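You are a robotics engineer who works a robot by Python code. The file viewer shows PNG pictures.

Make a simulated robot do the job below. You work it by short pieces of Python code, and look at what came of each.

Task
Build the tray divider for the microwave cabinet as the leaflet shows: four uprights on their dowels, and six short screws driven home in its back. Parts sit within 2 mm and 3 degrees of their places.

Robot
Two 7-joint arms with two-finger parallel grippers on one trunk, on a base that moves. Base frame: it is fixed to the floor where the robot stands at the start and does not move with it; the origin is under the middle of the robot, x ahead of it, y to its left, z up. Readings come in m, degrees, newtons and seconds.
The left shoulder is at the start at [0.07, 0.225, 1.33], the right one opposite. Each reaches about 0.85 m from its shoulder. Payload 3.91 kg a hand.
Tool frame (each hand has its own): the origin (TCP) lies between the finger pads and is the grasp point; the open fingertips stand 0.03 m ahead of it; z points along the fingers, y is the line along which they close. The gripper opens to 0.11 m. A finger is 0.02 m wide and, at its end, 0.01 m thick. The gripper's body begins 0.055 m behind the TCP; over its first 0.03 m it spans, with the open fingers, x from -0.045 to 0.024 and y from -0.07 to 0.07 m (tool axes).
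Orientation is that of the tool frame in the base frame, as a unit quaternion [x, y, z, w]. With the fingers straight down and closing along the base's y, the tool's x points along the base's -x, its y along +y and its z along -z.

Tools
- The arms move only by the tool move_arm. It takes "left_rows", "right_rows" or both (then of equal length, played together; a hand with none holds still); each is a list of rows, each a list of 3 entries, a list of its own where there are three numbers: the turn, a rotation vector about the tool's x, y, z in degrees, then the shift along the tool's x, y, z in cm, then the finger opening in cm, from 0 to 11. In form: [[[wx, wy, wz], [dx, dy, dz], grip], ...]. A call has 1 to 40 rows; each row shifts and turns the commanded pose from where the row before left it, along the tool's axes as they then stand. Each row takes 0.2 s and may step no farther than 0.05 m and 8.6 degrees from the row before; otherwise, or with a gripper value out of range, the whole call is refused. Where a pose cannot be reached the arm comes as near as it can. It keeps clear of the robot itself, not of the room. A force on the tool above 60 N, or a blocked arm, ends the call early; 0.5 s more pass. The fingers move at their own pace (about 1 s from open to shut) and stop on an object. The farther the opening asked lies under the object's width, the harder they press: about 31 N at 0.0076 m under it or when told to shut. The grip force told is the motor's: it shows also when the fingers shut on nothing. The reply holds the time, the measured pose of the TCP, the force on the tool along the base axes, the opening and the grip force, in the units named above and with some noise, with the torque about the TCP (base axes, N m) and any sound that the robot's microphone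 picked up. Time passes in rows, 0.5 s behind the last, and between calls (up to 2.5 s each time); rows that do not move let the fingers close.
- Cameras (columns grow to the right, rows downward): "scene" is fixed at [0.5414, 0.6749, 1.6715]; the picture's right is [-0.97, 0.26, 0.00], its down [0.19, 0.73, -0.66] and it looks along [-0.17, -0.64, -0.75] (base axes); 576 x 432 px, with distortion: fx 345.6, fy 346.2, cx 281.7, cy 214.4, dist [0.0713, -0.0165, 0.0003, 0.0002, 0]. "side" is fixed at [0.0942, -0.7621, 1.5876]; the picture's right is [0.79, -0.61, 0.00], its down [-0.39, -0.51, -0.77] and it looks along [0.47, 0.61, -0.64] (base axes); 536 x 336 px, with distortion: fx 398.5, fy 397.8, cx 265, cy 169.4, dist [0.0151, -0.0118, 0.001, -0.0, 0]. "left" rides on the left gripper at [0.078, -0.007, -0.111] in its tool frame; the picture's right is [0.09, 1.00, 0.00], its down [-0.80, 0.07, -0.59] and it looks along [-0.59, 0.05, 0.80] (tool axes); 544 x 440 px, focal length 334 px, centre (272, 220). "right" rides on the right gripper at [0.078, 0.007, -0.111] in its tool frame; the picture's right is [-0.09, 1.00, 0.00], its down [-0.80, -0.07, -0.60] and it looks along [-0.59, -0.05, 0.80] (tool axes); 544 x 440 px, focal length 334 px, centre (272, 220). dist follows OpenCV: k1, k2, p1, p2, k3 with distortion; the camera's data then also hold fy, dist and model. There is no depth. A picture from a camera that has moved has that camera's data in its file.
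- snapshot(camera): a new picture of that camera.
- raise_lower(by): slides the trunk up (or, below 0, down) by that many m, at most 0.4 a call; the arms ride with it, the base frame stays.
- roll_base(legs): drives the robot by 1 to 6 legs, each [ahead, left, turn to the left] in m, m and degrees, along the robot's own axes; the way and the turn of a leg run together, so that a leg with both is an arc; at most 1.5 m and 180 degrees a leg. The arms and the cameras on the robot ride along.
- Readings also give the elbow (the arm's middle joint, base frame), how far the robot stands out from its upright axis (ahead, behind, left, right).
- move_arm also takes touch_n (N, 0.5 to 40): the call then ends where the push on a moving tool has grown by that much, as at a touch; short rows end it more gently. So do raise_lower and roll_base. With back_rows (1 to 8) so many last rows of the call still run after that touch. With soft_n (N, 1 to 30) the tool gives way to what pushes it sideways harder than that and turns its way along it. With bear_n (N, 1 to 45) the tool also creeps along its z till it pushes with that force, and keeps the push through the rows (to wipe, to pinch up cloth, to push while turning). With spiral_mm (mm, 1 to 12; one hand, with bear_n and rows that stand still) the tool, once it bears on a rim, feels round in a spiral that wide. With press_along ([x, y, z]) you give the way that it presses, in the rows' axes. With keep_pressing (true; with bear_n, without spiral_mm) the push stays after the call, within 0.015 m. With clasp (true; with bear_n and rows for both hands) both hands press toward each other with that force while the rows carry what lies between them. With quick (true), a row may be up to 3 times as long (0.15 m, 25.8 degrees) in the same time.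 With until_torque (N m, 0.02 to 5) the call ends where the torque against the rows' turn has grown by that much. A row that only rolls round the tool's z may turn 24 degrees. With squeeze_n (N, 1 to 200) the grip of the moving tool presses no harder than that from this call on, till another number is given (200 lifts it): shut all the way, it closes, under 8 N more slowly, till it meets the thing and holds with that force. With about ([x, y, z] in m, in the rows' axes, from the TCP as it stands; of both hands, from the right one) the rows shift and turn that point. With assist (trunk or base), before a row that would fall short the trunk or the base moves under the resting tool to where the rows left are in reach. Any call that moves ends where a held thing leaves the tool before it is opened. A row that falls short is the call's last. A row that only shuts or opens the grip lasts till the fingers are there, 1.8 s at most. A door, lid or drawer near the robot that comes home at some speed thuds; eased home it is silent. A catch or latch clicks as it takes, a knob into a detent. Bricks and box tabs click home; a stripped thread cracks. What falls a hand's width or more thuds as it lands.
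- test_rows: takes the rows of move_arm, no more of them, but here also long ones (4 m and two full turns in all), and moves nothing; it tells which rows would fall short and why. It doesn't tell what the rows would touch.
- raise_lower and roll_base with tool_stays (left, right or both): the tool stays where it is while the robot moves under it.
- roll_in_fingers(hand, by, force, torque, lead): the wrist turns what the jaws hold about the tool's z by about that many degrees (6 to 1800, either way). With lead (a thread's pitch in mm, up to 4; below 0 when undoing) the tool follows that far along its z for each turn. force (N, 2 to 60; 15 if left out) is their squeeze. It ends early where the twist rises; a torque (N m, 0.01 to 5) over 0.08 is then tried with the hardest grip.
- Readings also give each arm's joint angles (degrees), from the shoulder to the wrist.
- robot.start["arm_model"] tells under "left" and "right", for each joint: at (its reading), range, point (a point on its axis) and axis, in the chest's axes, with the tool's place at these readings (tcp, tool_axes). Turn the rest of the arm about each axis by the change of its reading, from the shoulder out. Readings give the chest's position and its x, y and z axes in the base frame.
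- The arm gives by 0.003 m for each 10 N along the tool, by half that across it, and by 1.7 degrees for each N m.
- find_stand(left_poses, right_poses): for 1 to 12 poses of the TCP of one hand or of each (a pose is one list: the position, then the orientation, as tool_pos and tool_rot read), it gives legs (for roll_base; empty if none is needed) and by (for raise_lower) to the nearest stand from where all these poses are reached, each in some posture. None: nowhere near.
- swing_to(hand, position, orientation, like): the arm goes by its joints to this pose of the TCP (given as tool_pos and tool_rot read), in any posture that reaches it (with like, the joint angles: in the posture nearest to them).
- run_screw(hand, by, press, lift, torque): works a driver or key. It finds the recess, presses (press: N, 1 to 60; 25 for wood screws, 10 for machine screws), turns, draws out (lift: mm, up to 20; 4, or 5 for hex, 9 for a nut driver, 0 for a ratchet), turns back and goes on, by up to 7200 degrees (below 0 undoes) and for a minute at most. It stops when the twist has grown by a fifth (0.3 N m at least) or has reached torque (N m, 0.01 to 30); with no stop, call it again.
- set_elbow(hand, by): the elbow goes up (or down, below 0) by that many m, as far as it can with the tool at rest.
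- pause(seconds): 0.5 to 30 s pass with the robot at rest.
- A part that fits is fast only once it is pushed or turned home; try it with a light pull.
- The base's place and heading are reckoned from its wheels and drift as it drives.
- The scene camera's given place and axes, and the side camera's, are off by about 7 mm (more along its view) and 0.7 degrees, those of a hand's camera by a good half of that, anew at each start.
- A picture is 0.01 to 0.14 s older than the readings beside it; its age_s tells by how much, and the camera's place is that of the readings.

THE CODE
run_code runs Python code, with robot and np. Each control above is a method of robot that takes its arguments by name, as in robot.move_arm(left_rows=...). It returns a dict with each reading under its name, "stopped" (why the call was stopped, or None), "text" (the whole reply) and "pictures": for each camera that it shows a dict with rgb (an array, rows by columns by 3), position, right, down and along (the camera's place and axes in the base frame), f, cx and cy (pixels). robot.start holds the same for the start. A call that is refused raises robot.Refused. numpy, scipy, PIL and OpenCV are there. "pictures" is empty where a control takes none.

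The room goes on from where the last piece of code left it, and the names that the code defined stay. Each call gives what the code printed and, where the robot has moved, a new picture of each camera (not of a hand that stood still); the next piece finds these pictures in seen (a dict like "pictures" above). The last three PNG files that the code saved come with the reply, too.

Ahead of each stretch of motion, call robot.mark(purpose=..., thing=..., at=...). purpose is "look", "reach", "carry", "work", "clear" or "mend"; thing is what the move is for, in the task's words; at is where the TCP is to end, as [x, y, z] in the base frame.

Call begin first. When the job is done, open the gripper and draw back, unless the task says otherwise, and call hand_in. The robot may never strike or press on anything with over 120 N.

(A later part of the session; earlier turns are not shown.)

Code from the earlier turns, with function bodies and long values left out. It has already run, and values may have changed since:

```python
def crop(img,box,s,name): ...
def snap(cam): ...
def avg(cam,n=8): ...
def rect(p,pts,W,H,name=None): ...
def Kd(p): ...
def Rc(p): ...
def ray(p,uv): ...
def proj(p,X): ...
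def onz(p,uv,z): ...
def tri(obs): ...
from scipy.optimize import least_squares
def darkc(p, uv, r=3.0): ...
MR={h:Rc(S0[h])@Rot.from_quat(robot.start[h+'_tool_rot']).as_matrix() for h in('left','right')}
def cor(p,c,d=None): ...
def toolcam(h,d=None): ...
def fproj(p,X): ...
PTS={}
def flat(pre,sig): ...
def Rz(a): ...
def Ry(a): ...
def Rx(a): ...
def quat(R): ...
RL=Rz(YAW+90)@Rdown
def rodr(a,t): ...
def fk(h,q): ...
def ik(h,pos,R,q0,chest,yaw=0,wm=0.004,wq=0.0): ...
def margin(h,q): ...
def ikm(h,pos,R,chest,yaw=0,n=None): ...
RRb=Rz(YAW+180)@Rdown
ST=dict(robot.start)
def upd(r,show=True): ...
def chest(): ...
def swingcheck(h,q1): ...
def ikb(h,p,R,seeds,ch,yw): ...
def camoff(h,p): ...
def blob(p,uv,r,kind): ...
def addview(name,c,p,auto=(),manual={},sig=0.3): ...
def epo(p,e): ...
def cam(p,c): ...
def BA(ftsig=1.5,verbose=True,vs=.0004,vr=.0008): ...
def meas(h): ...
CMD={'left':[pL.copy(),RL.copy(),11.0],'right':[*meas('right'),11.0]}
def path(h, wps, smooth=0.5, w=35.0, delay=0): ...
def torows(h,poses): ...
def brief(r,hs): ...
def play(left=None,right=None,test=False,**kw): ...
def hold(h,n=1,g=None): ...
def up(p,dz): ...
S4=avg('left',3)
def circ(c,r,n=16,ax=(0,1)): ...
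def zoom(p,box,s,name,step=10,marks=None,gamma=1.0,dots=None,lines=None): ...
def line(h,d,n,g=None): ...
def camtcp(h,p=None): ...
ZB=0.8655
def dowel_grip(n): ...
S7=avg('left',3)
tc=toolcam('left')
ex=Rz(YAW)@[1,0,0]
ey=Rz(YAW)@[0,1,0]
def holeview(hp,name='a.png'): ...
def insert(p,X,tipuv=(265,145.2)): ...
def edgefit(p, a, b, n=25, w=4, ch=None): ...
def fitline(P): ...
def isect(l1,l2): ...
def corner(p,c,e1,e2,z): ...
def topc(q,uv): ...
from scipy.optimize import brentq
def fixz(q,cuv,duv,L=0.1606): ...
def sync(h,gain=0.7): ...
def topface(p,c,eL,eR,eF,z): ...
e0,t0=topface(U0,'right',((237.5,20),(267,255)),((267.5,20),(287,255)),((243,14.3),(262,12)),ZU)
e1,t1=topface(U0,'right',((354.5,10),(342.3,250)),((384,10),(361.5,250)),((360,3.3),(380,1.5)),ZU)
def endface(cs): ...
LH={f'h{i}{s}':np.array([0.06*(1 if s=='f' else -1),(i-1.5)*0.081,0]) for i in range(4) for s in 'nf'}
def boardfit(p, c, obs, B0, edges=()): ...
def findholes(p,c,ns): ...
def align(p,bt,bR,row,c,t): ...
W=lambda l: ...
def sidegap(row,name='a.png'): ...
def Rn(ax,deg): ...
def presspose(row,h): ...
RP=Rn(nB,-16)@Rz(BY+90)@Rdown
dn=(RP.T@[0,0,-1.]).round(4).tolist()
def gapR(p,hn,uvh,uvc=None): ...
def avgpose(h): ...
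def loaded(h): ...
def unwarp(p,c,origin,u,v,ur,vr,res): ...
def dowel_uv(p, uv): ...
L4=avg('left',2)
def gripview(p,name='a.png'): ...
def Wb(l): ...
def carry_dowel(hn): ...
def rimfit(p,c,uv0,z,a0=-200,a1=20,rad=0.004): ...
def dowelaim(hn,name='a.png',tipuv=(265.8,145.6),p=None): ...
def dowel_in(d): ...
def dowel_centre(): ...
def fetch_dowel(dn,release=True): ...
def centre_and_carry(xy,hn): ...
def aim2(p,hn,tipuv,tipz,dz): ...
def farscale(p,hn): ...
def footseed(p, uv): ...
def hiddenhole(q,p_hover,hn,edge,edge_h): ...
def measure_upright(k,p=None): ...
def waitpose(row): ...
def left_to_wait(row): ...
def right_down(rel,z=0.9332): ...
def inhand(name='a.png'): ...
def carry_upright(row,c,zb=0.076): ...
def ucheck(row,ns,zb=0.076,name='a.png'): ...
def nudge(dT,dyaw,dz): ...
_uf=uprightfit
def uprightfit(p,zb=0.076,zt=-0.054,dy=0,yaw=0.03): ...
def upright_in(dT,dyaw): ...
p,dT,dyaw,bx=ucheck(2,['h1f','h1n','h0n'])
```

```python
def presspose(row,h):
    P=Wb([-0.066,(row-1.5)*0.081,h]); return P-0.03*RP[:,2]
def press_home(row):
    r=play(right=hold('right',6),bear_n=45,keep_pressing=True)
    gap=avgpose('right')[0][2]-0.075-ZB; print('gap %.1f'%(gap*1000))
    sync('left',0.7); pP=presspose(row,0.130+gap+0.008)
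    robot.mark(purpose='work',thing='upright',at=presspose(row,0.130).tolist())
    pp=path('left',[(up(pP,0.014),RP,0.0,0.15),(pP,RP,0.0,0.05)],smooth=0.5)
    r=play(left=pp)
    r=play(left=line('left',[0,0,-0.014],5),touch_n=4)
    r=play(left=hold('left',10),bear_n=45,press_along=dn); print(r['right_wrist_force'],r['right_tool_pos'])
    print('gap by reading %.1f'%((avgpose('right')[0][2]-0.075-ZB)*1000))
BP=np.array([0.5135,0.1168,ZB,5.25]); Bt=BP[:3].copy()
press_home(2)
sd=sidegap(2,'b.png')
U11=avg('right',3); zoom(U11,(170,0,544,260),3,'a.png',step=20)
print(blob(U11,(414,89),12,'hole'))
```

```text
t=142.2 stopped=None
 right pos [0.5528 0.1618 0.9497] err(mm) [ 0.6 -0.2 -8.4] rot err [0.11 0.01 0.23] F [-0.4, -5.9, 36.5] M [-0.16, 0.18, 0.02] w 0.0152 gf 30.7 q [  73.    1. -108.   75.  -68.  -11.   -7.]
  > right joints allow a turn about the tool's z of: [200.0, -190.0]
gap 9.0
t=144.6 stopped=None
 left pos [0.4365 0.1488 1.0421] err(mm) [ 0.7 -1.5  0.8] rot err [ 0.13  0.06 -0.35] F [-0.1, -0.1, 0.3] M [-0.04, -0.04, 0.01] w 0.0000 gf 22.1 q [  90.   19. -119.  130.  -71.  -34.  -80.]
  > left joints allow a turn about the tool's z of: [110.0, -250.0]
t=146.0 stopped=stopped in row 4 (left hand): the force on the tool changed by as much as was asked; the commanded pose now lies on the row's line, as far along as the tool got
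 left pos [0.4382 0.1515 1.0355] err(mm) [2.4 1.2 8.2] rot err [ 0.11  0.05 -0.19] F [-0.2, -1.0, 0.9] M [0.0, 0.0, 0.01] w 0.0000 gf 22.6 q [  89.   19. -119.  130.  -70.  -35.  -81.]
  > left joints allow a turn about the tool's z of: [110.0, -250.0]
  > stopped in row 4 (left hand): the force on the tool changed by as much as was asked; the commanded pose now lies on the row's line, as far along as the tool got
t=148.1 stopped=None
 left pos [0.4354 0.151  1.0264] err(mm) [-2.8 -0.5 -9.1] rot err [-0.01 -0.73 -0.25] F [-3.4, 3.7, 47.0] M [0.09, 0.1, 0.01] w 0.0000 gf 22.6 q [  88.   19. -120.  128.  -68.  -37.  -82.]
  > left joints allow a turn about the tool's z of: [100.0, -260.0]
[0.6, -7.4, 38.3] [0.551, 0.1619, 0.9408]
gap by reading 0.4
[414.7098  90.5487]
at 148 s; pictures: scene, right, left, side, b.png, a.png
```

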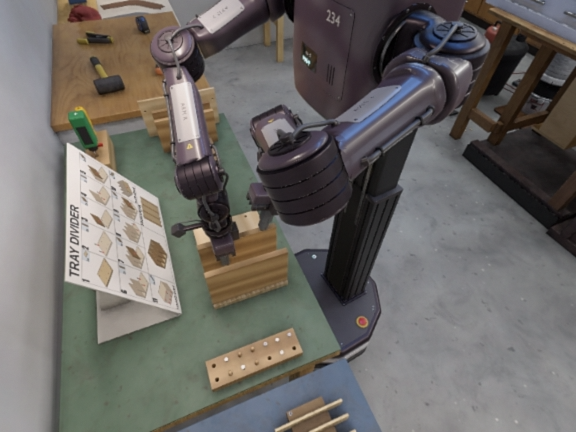

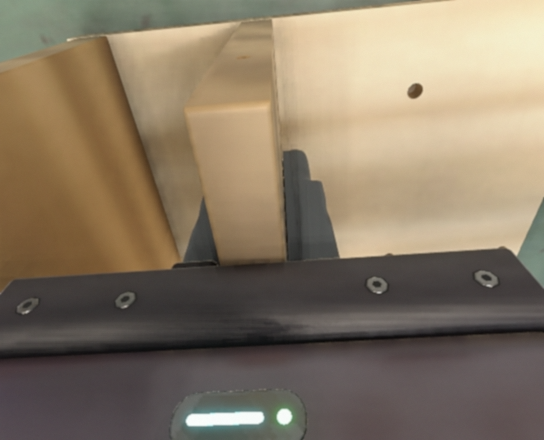

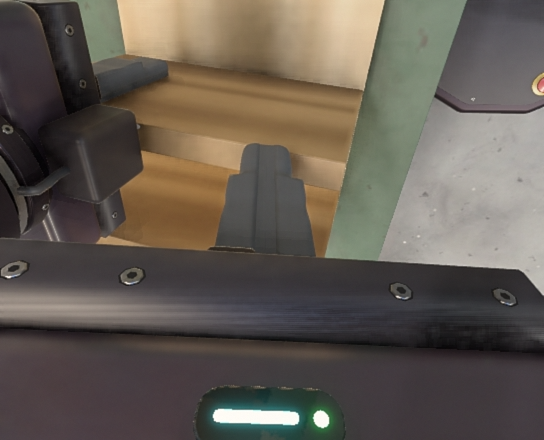

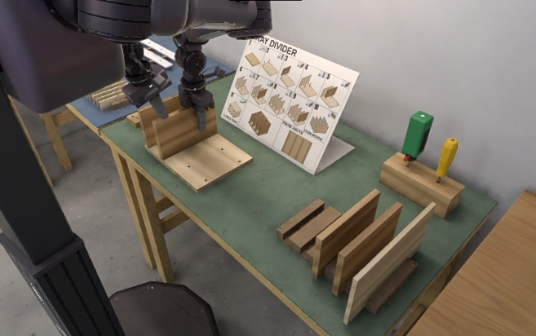

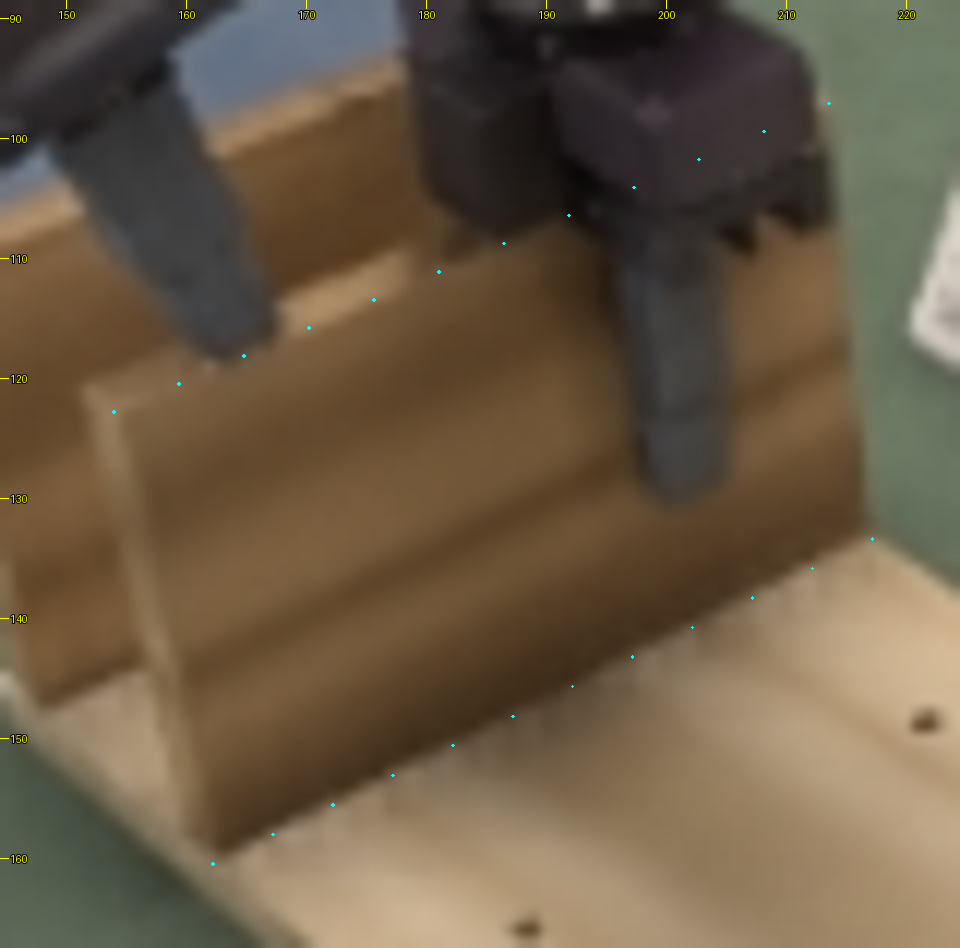

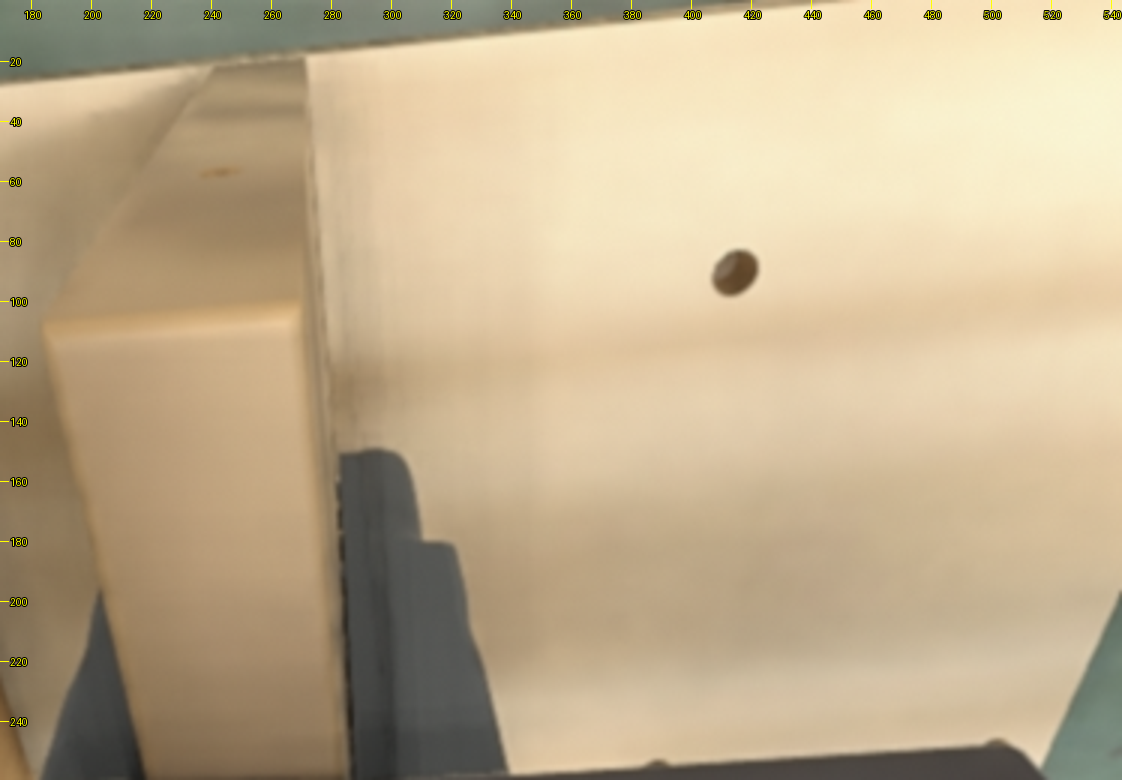

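```python
def loaded(h,k):
    p,R=avgpose(h); CMD[h][0]=p-[0,0,k*ST[h+'_wrist_force'][2]]; CMD[h][1]=R
def release_both(dn_next,k_next):
    loaded('left',0.00035); loaded('right',0.00052)
    gl=CMD['left'][0]; gr=CMD['right'][0]; gd=dowel_grip(dn_next)
    gpR=e0+(e1-e0)*k_next-0.0575*t0
    robot.mark(purpose='reach',thing='dowel',at=gd.tolist())
    b=np.r_[gl[:2]+(gd-gl)[:2]*(0.30-gl[1])/(gd[1]-gl[1]),1.06]
    pl_=path('left',[(np.r_[gl[:2],1.055],None,0.0,0.08),(b,RL,2.2,0.18),(up(gd,0.075),RL,2.2,0.18),(up(gd,0.045),RL,2.2,0.08)],smooth=0.6)
    pr_=path('right',[(None,None,2.8,0.1,0.8),(np.r_[gr[:2],0.95],None,2.8,0.05),(np.r_[gr[:2],1.05],None,2.8,0.14),(np.r_[gpR[:2]+[0,0.02],1.055],RRb,2.8,0.22),(np.r_[gpR[:2],1.042],RRb,2.8,0.08)],smooth=0.5)
    t=play(left=pl_,right=pr_,test=True)
    if 'every row' in t['text']: r=play(left=pl_,right=pr_)
    sync('left',1.0); sync('right',1.0)
def down_to_dowel(dn):
    gp=dowel_grip(dn); p=avg('left',2); pl=cor(p,'left'); ds=[]
    for s in ('s_r0','s_r1','s_r2','s_l1','s_l4','s_r5'):
        uv=fproj(pl,PTS[s]); q=blob(p,uv,p['f']*0.004/((PTS[s]-pl['position'])@pl['along'])*1.25+2.5,'screw')
        if q is not None: ds.append(onz(pl,q,PTS[s][2])-PTS[s])
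    off=np.median(ds,0); print('block seen at offset',(off*1000).round(1),len(ds))
    tgt=CMD['left'][0]+(gp+off-camtcp('left',p)); tgt[2]=gp[2]
    r=play(left=path('left',[(up(tgt,0.02),RL,2.2,0.06),(tgt,RL,2.2,0.04)],smooth=0.4))
    return dowel_centre()
release_both('d_l3',2)
xy=down_to_dowel('d_l3')
```

```text
27 rows; every row is in reach
t=154.7 stopped=None
 left pos [0.5244 0.4226 0.9482] err(mm) [-0.7  0.9 -1.8] rot err [-0.02  0.49  0.36] F [0.2, -0.2, -0.6] M [0.0, -0.04, 0.04] w 0.0219 gf 0.0 q [  86.   51. -125.   92.  -53.   -4. -147.]
 right pos [ 0.6295 -0.3989  1.0444] err(mm) [0.  2.7 2.4] rot err [-0.02  0.34 -0.18] F [0.2, 0.8, -0.1] M [0.01, 0.01, 0.04] w 0.0280 gf 0.1 q [  90.   92. -110.   97.  -70.   -2.  -77.]
  > left joints allow a turn about the tool's z of: [30.0, -330.0]
  > right joints allow a turn about the tool's z of: [250.0, -90.0]
block seen at offset [-0.8  1.7  0. ] 6
t=156.4 stopped=None
 left pos [0.5251 0.4238 0.9059] err(mm) [0.7 0.2 0.9] rot err [-0.01  0.16  0.36] F [0.4, 0.1, -0.9] M [0.0, 0.0, 0.0] w 0.0219 gf 0.0 q [  80.   48. -125.   86.  -47.   -4. -149.]
  > left joints allow a turn about the tool's z of: [30.0, -350.0]
dowel base x 266.1 (266), near edge y 147.7 (150.5)
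at 156 s; pictures: scene, right, left, side, a.png
```

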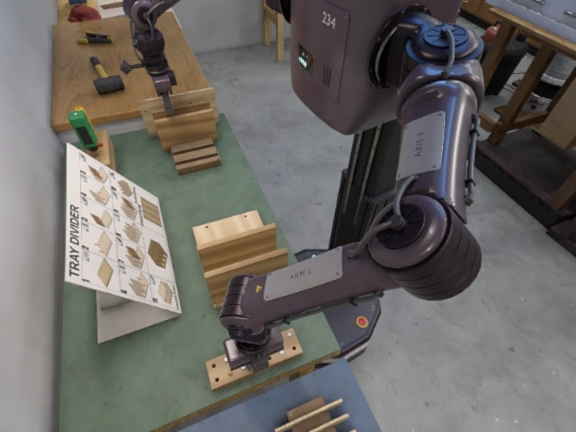

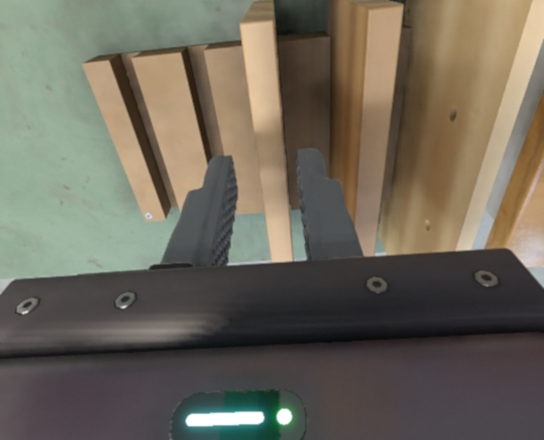

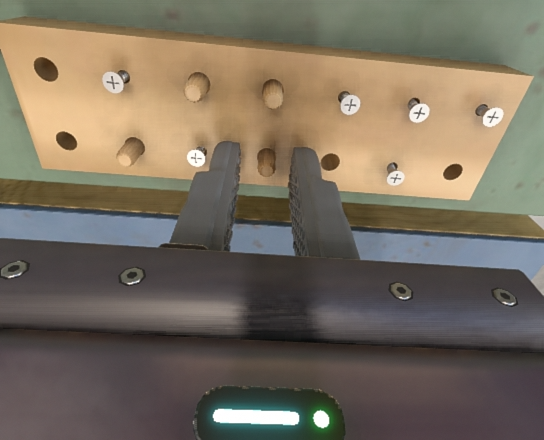

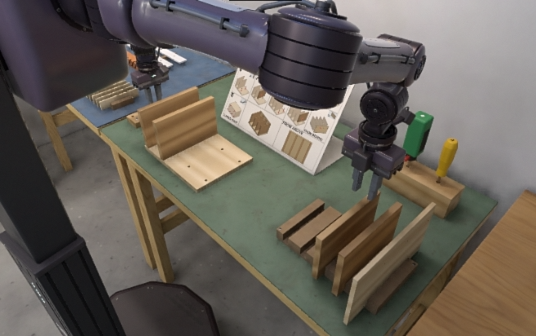

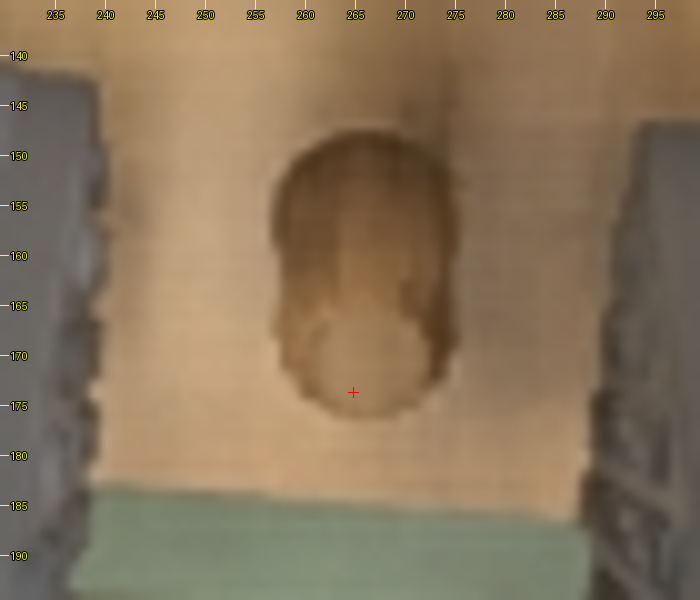

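```python
def block_tcpz(p):
    pl=cor(p,'left'); ob={}
    for s in ('s_r0','s_r1','s_r2','s_l1','s_l4','s_r5'):
        uv=fproj(pl,PTS[s]); 
        if 205<uv[0]<325 and uv[1]>135: continue
        q=blob(p,uv,p['f']*0.004/((PTS[s]-pl['position'])@pl['along'])*1.25+2.5,'screw')
        if q is not None: ob[s]=q
    X=np.array([PTS[s] for s in ob]); c=X.mean(0)
    s=least_squares(lambda x:(fproj(pl,(X-c)@Rz(x[3]).T+c+x[:3])-np.array(list(ob.values()))).ravel(),np.zeros(4),x_scale=[.001,.001,.001,.1],loss='soft_l1',f_scale=0.5)
    z=camtcp('left',p)[2]-s.x[2]; print('tcp z by screws %.4f'%z,len(ob),np.abs(s.fun).max().round(1)); return z
for q_ in (S4,L4,S7): block_tcpz(q_)
def grip_and_carry(xy,hn):
    global TIPZ
    dx=-(xy[0]-266)*0.00046; g0=CMD['left'][0]+ex*dx*(abs(dx)>0.0006); R0=CMD['left'][1]
    r=play(left=([(g0,R0,2.2)] if abs(dx)>0.0006 else [])+[(g0,R0,0.0)]); sync('left',0.6)
    TIPZ=block_tcpz(avg('left',2))-0.8558; print('tip z in tool',TIPZ)
    hp=Wb(LH[hn]); g0=CMD['left'][0]
    robot.mark(purpose='carry',thing='dowel',at=up(hp,TIPZ-0.010).tolist())
    over=Wb(LH[hn]+[0,0.045,0]); over[2]=1.068
    first=np.r_[g0[:2]+(over-g0)[:2]*(g0[1]-0.30)/(g0[1]-over[1]),1.068]
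    pp=path('left',[(up(g0,0.022),R0,0,0.06),(up(g0,0.08),RL,0,0.16),(first,RL,0,0.22),(over,RL,0,0.22),(up(hp,0.125),RL,0,0.2),(up(hp,0.09),RL,0,0.12),(up(hp,TIPZ+0.018),RL,0,0.06)],smooth=0.5)
    t=play(left=pp,test=True)
    if 'every row' in t['text']: r=play(left=pp)
grip_and_carry(xy,'h1n')
p,d=dowelaim('h1n')
```

```text
tcp z by screws 0.9046 4 0.1
tcp z by screws 0.9053 6 2.9
tcp z by screws 0.9043 3 0.1
t=157.2 stopped=None
 left pos [0.5251 0.4235 0.9054] err(mm) [ 0.7 -0.1  0.4] rot err [0.07 0.25 0.36] F [-0.1, 0.1, -1.1] M [0.02, 0.01, -0.02] w 0.0063 gf 30.9 q [  80.   47. -125.   86.  -47.   -4. -149.]
  > left joints allow a turn about the tool's z of: [30.0, -350.0]
tcp z by screws 0.9051 6 3.3
tip z in tool 0.04926176115540026
20 rows; every row is in reach
t=161.5 stopped=None
 left pos [0.4563 0.0705 0.9339] err(mm) [-1.2 -0.5  1.1] rot err [-0.33  0.15 -0.21] F [0.2, -0.1, -0.3] M [0.0, 0.0, -0.01] w 0.0064 gf 30.4 q [  77.    4. -121.  100.  -60.  -18.  -94.]
  > left joints allow a turn about the tool's z of: [100.0, -280.0]
z estimates [0.9324 0.9339 0.9328] dz -0.6 {'h1n': array([263.5317, 133.8336]), 'h1f': array([ 36.8688, 114.4918])}
dz by hole spacing -0.5
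hole - tip [  1.2   1.3 -18.3]
at 162 s; pictures: scene, left, side, a.png
```

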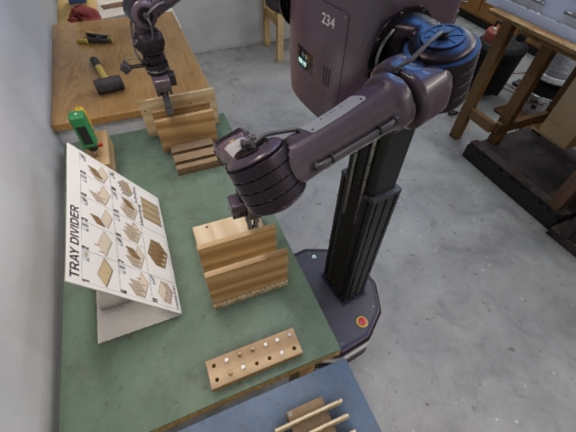

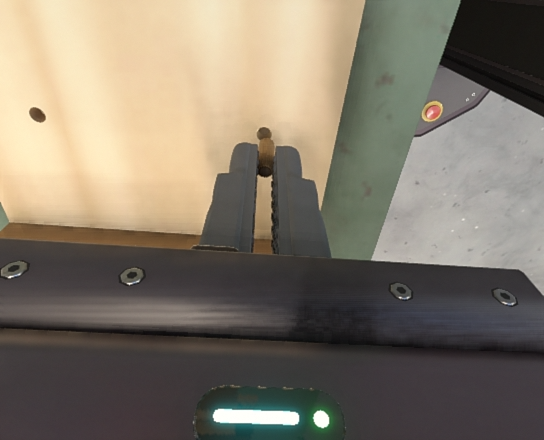

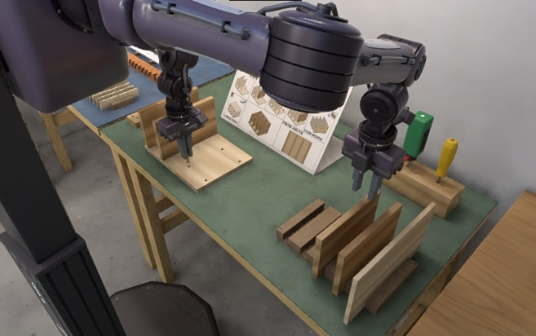

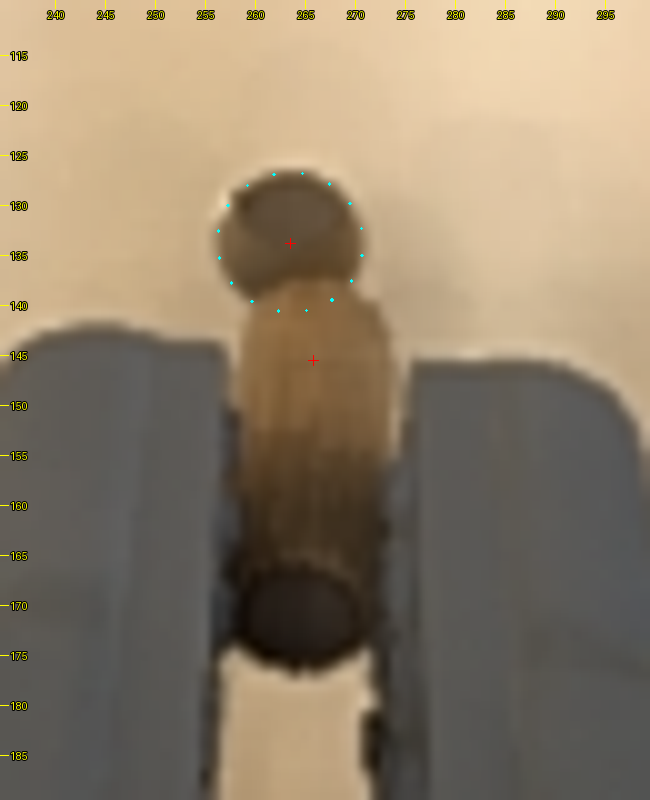

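```python
def boardframe(pic,hn):
    # board axes from the row's other hole (or dowel) and the board edge next to the target hole
    pl=cor(pic,'left'); sgn=1 if hn[2]=='f' else -1; yrow=LH[hn][1]
    lo=max(yrow-0.062,-0.128); A=fproj(pl,Wb([sgn*0.1,lo,0])); B=fproj(pl,Wb([sgn*0.1,yrow+(0.0 if sgn>0 else 0.02),0]))
    if A[1]<6: A=A+(B-A)*(6-A[1])/(B[1]-A[1])
    E=edgefit(pic,A,B,n=30,w=8); l=fitline(E); at=lambda y: l[0]+l[1]*(y-l[0][1])/l[1][1]; E=edgefit(pic,at(A[1]),at(B[1]),n=30,w=4)
    on=hn[:2]+('n' if sgn>0 else 'f')
    if sgn>0:
        n=footseed(pic,fproj(pl,Wb(LH[on]))); n=rimfit(pic,'left',n,ZB,-205,-60); n=rimfit(pic,'left',n,ZB,-205,-60)
    else:
        n=footseed(pic,np.maximum(fproj(pl,Wb(LH[on])),15))-[2,1.5]; n=rimfit(pic,'left',n,ZB,-180,165,rad=0.004); n=rimfit(pic,'left',n,ZB,-180,165)
    def geo(dz):
        l=fitline(onz(pl,E,ZB+dz)); t=l[1]*np.sign(l[1][1]); u=np.array([t[1],-t[0],0]); N=onz(pl,n,ZB+dz); return N,u,t,sgn*(l[0]-N)@u
    dz=brentq(lambda d: geo(d)[3]-0.160,-.02,.02); N,u,t,_=geo(dz); print('ref',n.round(1),'dz %.1f'%(dz*1000),'yaw',np.degrees(np.arctan2(u[1],u[0])).round(2))
    return pl,N,u,t,dz
def tip_to_hole(pic,X,tipuv):
    T=camtcp('left',pic); R=Rc(pic).T@MR['left']; d=X-(T+R@onz(tc,np.array(tipuv,float),TIPZ)); print('hole - tip',(d*1000).round(2)); return d
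def dowel_near(p,hn,tipuv):
    pl,N,u,t,dz=boardframe(p,hn); h=onz(pl,rimfit(p,'left',findholes(p,'left',[hn])[hn]-[0,1.5],ZB),ZB+dz); ab=((h-N)@u,(h-N)@t); print('hole in board frame',np.round(ab,4))
    d=tip_to_hole(p,h,tipuv)
    g0,R0,_=CMD['left']; g1=g0+d+[0,0.0004,0.003]
    r=play(left=[(g0+(g1-g0)*[s,s,z],R0,0.0) for s,z in ((0.5,0.25),(0.9,0.6),(1,0.87),(1,1))])
    return ab
def dowel_check(hn,ab,tipuv):
    q=avg('left',4); pl,N,u,t,dz=boardframe(q,hn); X=N+ab[0]*u+ab[1]*t
    zoom(q,(245,122,290,185),13,'a.png',step=5,dots=fproj(pl,circ(X,.004,24)),marks=[tipuv])
    return tip_to_hole(q,X,tipuv)
tipuv=(266.2,144.1)
ab=dowel_near(p,'h1n',tipuv)
d=dowel_check('h1n',ab,tipuv)
```

```text
ref [ 36.9 114.6] dz -0.6 yaw 5.2
hole in board frame [-0.1201 -0.    ]
hole - tip [  1.2    2.5  -19.05]
t=162.7 stopped=None
 left pos [0.4565 0.0733 0.9177] err(mm) [-2.2 -0.6  1. ] rot err [-0.33  0.15 -0.21] F [-0.6, -0.6, 1.2] M [0.0, 0.02, -0.02] w 0.0064 gf 30.9 q [  75.    4. -123.   97.  -58.  -19.  -96.]
  > left joints allow a turn about the tool's z of: [90.0, -290.0]
ref [ 20.1 120.2] dz 0.4 yaw 5.17
hole - tip [ 0.24 -0.1  -3.94]
at 163 s; pictures: scene, left, side, a.png
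```

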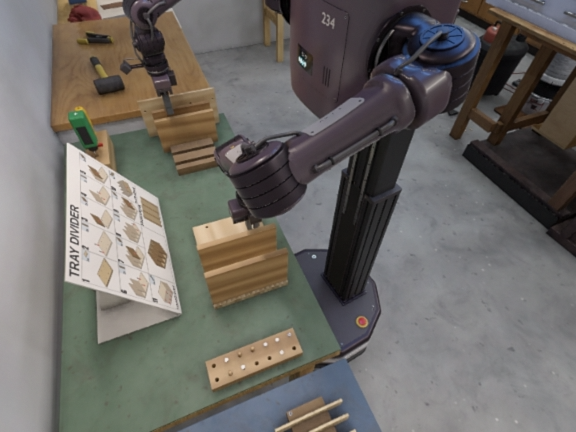

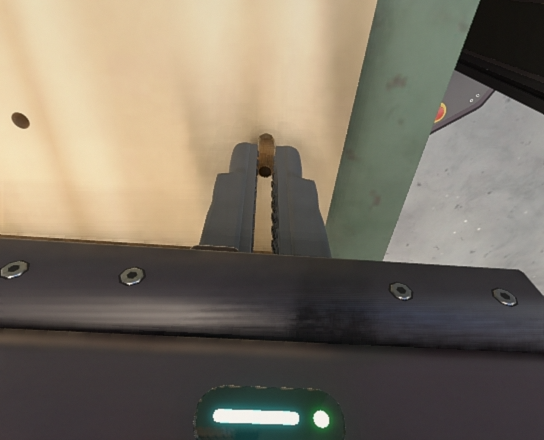

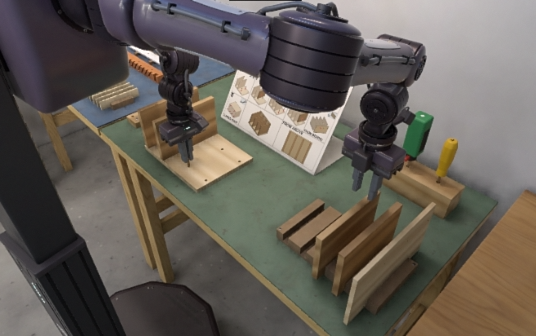

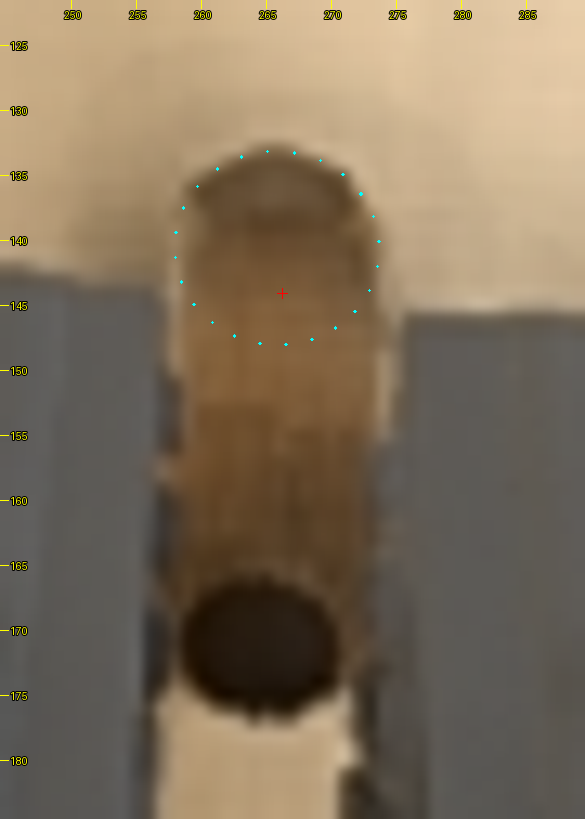

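```python
def dowel_push(d):
    g0,R0,_=CMD['left']; g1=g0+d
    robot.mark(purpose='work',thing='dowel',at=up(g1,-0.010).tolist())
    ps=[(g1+ey*s*0.001+[0,0,-z*0.001],R0,0.0) for s,z in ((-0.35,-1.2),(-0.35,0.2),(0.1,0.9),(0.6,1.5),(0.5,3),(0.2,5.5),(0.1,8),(0.1,10.5),(0.1,13),(0.1,15),(0.1,17),(0.1,18.5))]
    r=play(left=ps,touch_n=15)
    q=avg('left',2); z=(meas('left')[0][2]+camtcp('left',q)[2]-0.001)/2
    print('tip depth %.1f mm (home 9-10)'%((ZB+TIPZ-z)*1000))
    zoom(q,(235,120,300,195),8,'b.png',step=5)
    return ZB+TIPZ-z
dep=dowel_push(d)
```

```text
t=165.2 stopped=stopped in row 10 (left hand): the force on the tool changed by as much as was asked; the commanded pose now lies on the row's line, as far along as the tool got
 left pos [0.4566 0.0729 0.9063] err(mm) [-2.3 -1.  12. ] rot err [-0.33  0.15 -0.21] F [0.0, -0.2, -1.8] M [0.03, 0.03, 0.01] w 0.0064 gf 31.3 q [  74.    3. -124.   95.  -57.  -19.  -97.]
  > left joints allow a turn about the tool's z of: [90.0, -290.0]
  > stopped in row 10 (left hand): the force on the tool changed by as much as was asked; the commanded pose now lies on the row's line, as far along as the tool got
tip depth 9.1 mm (home 9-10)
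at 165 s; pictures: scene, left, side, b.png
```

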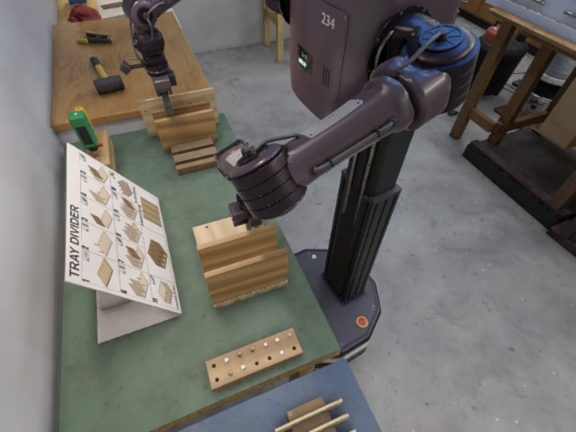

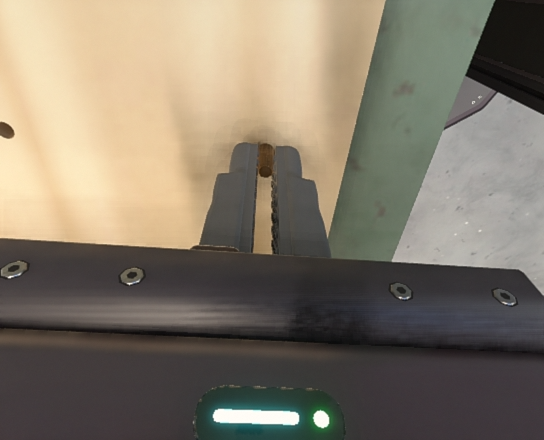

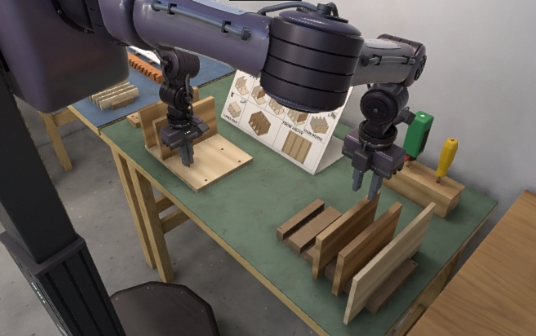

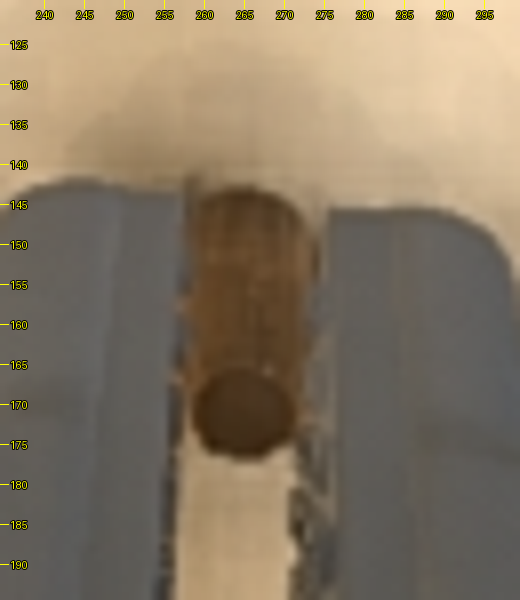

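```python
xy=fetch_dowel('d_l5')
assert abs(xy[0]-266)<7 and abs(xy[1]-150.5)<6
grip_and_carry(xy,'h1f')
p,d=dowelaim('h1f')
```

```text
t=166.1 stopped=None
 left pos [0.4565 0.0742 0.9072] err(mm) [-0.1  1.3  0.9] rot err [-0.08  0.08 -0.  ] F [-0.4, 0.2, -0.9] M [-0.03, -0.02, 0.02] w 0.0225 gf 0.0 q [  74.    3. -123.   95.  -57.  -19.  -97.]
  > left joints allow a turn about the tool's z of: [90.0, -290.0]
21 rows; every row is in reach
t=170.6 stopped=None
 left pos [0.5849 0.4287 0.9063] err(mm) [0.3 1.2 1.3] rot err [ 0.1  -0.4  -0.12] F [-0.7, 0.3, -0.4] M [-0.01, 0.01, -0.05] w 0.0225 gf 0.1 q [  80.   38. -125.   73.  -48.    4. -150.]
  > left joints allow a turn about the tool's z of: [30.0, -360.0]
dowel base x 266.0 (266), near edge y 149.2 (150.5)
t=171.4 stopped=None
 left pos [0.5851 0.4285 0.9067] err(mm) [0.5 1.  1.7] rot err [ 0.09 -0.24 -0.21] F [-0.2, -0.4, -0.5] M [0.03, 0.01, 0.0] w 0.0063 gf 31.1 q [  80.   38. -125.   73.  -48.    4. -150.]
  > left joints allow a turn about the tool's z of: [30.0, -360.0]
tcp z by screws 0.9071 4 4.0
tip z in tool 0.05130386072810256
20 rows; every row is in reach
t=175.7 stopped=None
 left pos [0.5769 0.0811 0.9343] err(mm) [-0.1 -0.9 -0.5] rot err [-0.24 -0.09  0.36] F [0.4, 0.4, 0.2] M [0.02, 0.01, 0.05] w 0.0064 gf 31.3 q [  78.   -0. -118.   77.  -60.   -6. -109.]
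  > left joints allow a turn about the tool's z of: [80.0, -300.0]
z estimates [0.9355 0.9343 0.9348] dz 0.7 {'h1f': array([267.8099, 134.4485])}
hole - tip [ -1.2   2.1 -20.2]
at 176 s; pictures: scene, left, side, a.png
```

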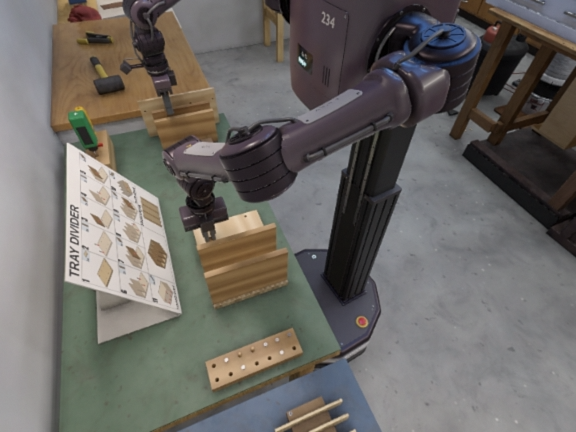

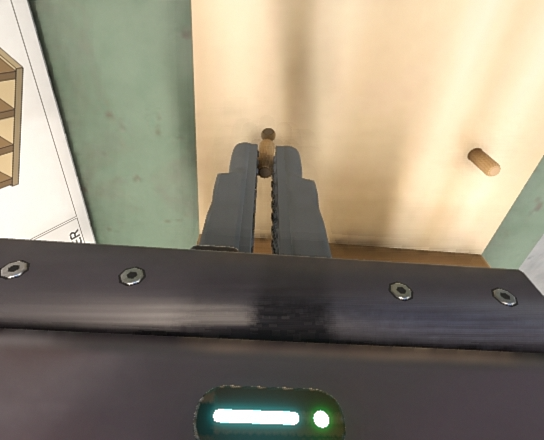

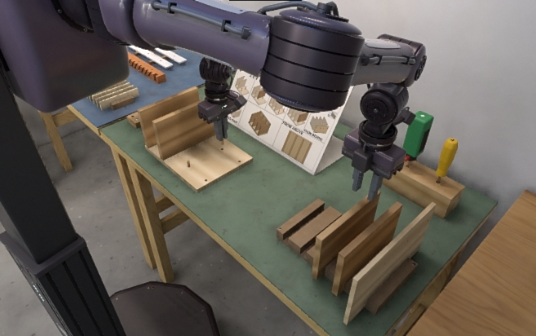

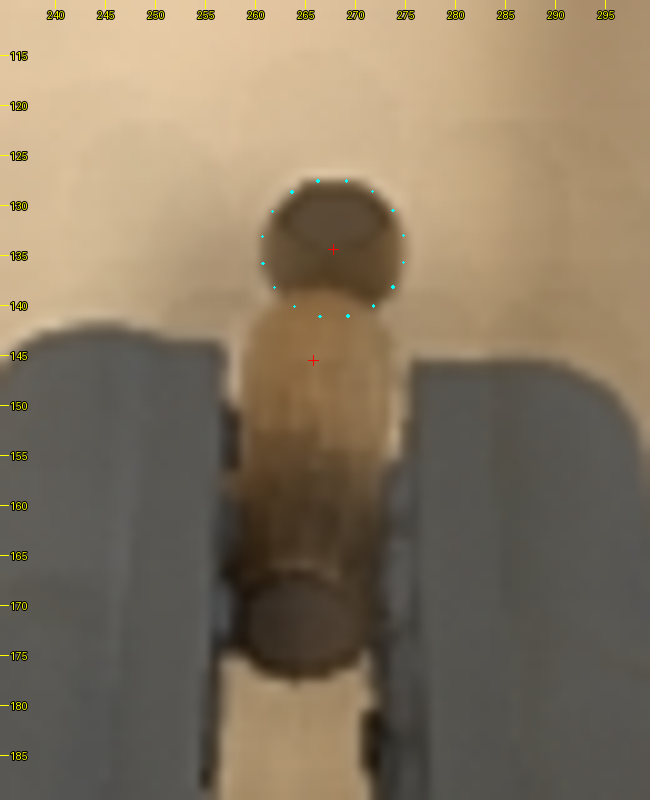

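```python
TIPZ=0.0507; tipuv=(266.2,145.1)
ab=dowel_near(p,'h1f',tipuv)
d=dowel_check('h1f',ab,tipuv)
```

```text
ref [474.5 154.1] dz 0.6 yaw 5.14
hole in board frame [0.1199 0.0002]
hole - tip [ -1.04   2.12 -19.57]
t=176.9 stopped=None
 left pos [0.5757 0.0841 0.9195] err(mm) [-0.2 -0.4  1.3] rot err [-0.24 -0.09  0.36] F [-1.0, 0.6, 0.8] M [0.0, 0.0, -0.02] w 0.0064 gf 31.0 q [  76.   -0. -119.   75.  -58.   -6. -111.]
  > left joints allow a turn about the tool's z of: [80.0, -360.0]
ref [490.5 161.6] dz -0.4 yaw 5.11
hole - tip [ 0.04 -0.88 -3.26]
at 177 s; pictures: scene, left, side, a.png
```

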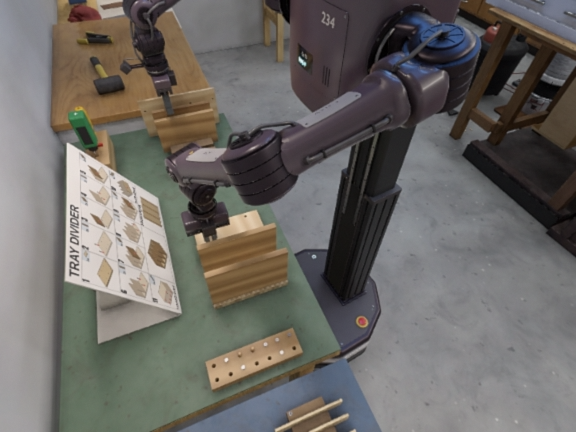

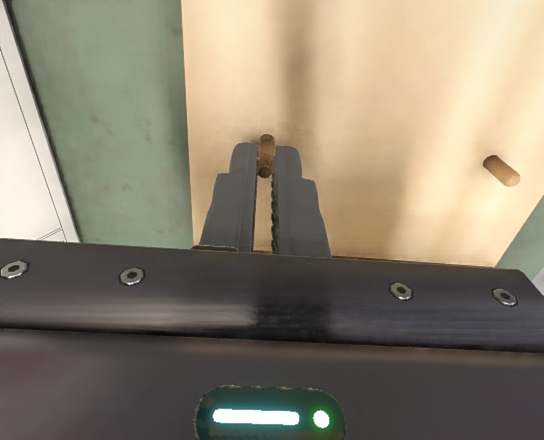

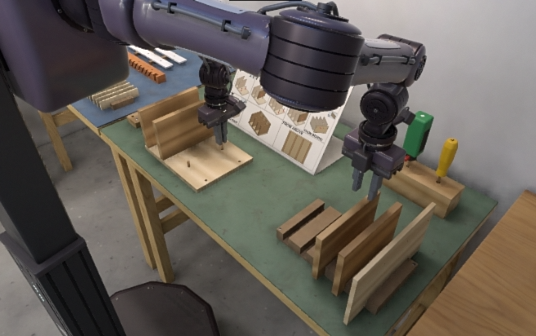

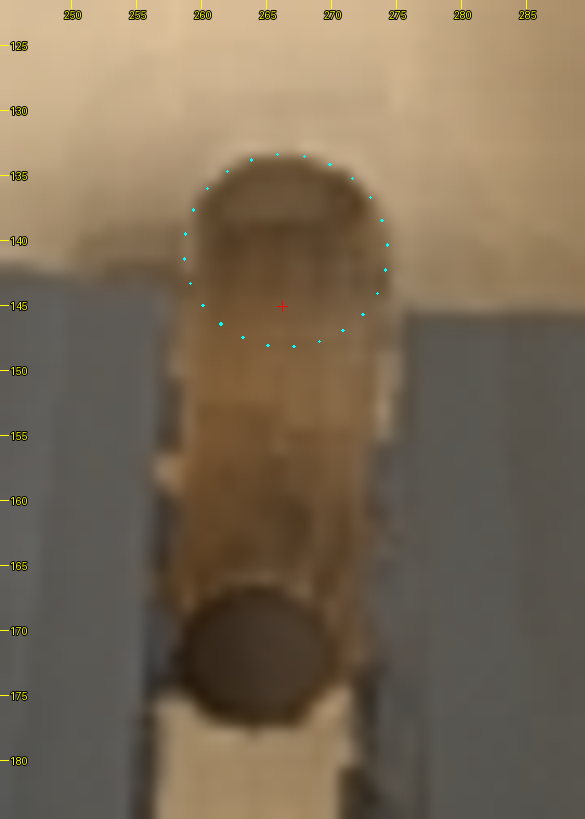

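```python
dep=dowel_push(d)
if dep>0.007:
    sync('right',0.5); rel,tt=measure_upright(2); print(rel)
```

```text
t=179.4 stopped=stopped in row 10 (left hand): the force on the tool changed by as much as was asked; the commanded pose now lies on the row's line, as far along as the tool got
 left pos [0.5764 0.0843 0.9066] err(mm) [ 0.5  0.6 10.1] rot err [-0.08 -0.08  0.28] F [-0.9, -1.3, -2.4] M [0.05, 0.08, 0.0] w 0.0064 gf 31.1 q [  75.   -1. -120.   73.  -57.   -6. -112.]
  > left joints allow a turn about the tool's z of: [80.0, -360.0]
  > stopped in row 10 (left hand): the force on the tool changed by as much as was asked; the commanded pose now lies on the row's line, as far along as the tool got
tip depth 9.6 mm (home 9-10)
yaw 6.06 5.86 thick 14.5 end [ 0.6866 -0.3952  0.9868] mid [ 0.5871 -0.4056  0.9868]
[ 0.0576  0.0046 -0.0551]
at 179 s; pictures: scene, left, side, b.png, c.png
```

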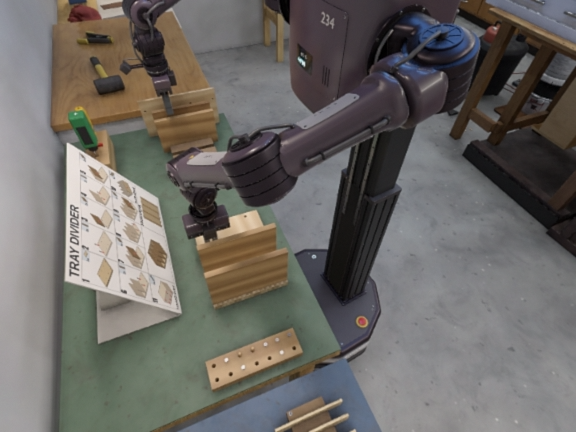

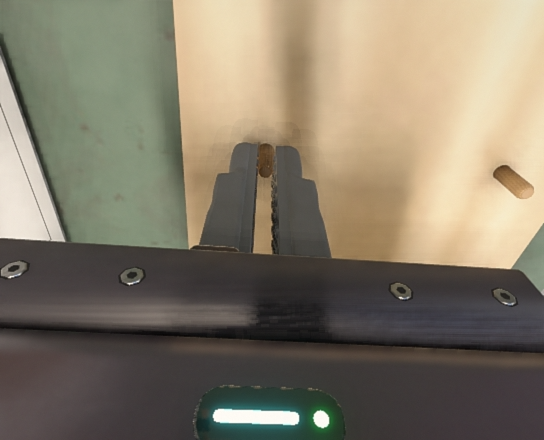

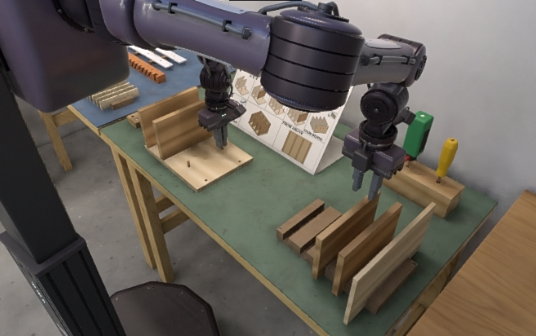

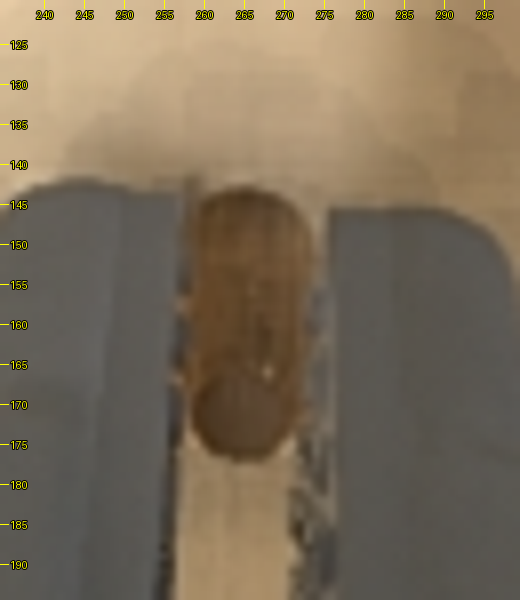

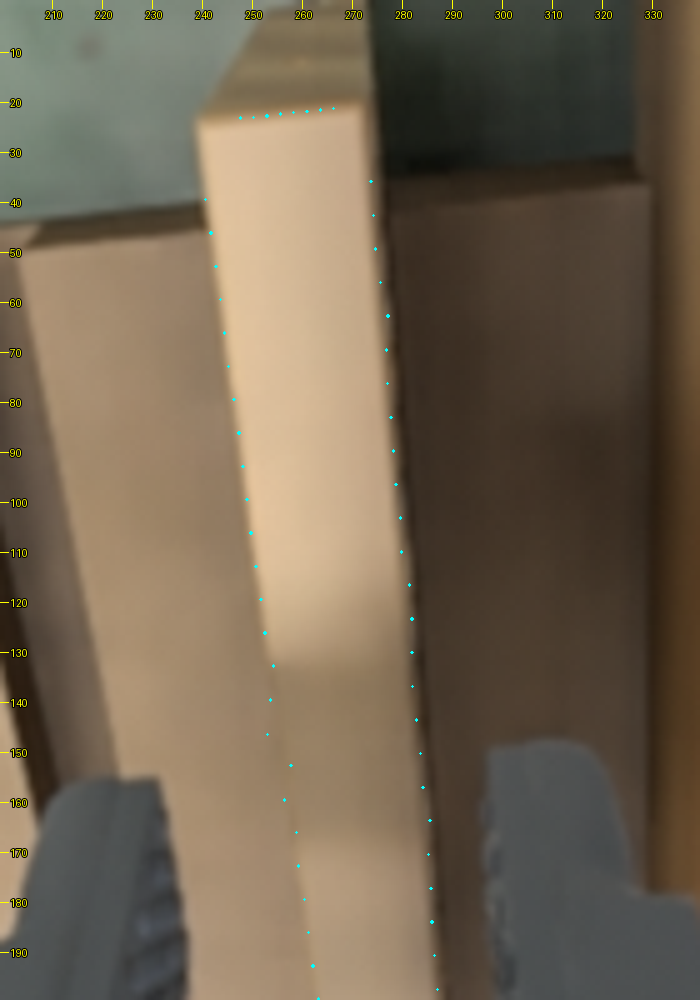

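```python
gp,pr_=right_down(rel)
robot.mark(purpose='reach',thing='upright',at=gp.tolist())
r=play(left=hold('left',1,2.2)); sync('left',0.6)
pl_=left_to_wait(1)
t=play(left=pl_,right=pr_,test=True)
if 'every row' in t['text']: r=play(left=pl_,right=pr_)
p,c,t=inhand()
```

```text
t=180.2 stopped=None
 left pos [0.5769 0.084  0.9078] err(mm) [ 0.5 -0.3  1.2] rot err [0. 0. 0.] F [-0.2, -0.6, 0.3] M [-0.01, -0.01, -0.02] w 0.0220 gf 0.1 q [  75.   -1. -120.   73.  -57.   -6. -112.]
  > left joints allow a turn about the tool's z of: [80.0, -360.0]
11 rows; every row is in reach
t=182.7 stopped=None
 left pos [0.4237 0.1716 1.064 ] err(mm) [ 0.7 -1.7  2. ] rot err [ 0.1  -0.11 -0.03] F [0.4, 0.0, 0.5] M [-0.01, 0.0, 0.03] w 0.0000 gf 22.4 q [  92.   24. -117.  138.  -74.  -34.  -78.]
 right pos [ 0.6295 -0.4005  0.9321] err(mm) [-0.1 -0.5 -1.1] rot err [-0.12  0.11 -0.3 ] F [-0.1, 1.1, 0.5] M [-0.03, -0.03, -0.02] w 0.0280 gf 0.0 q [  76.   80. -118.   86.  -48.    0.  -76.]
  > left joints allow a turn about the tool's z of: [100.0, -250.0]
  > right joints allow a turn about the tool's z of: [250.0, -100.0]
upright end centre (tool, mm) [57.78 -0.34 76.  ] yaw in hand 0.05
at 183 s; pictures: scene, right, left, side, a.png
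```

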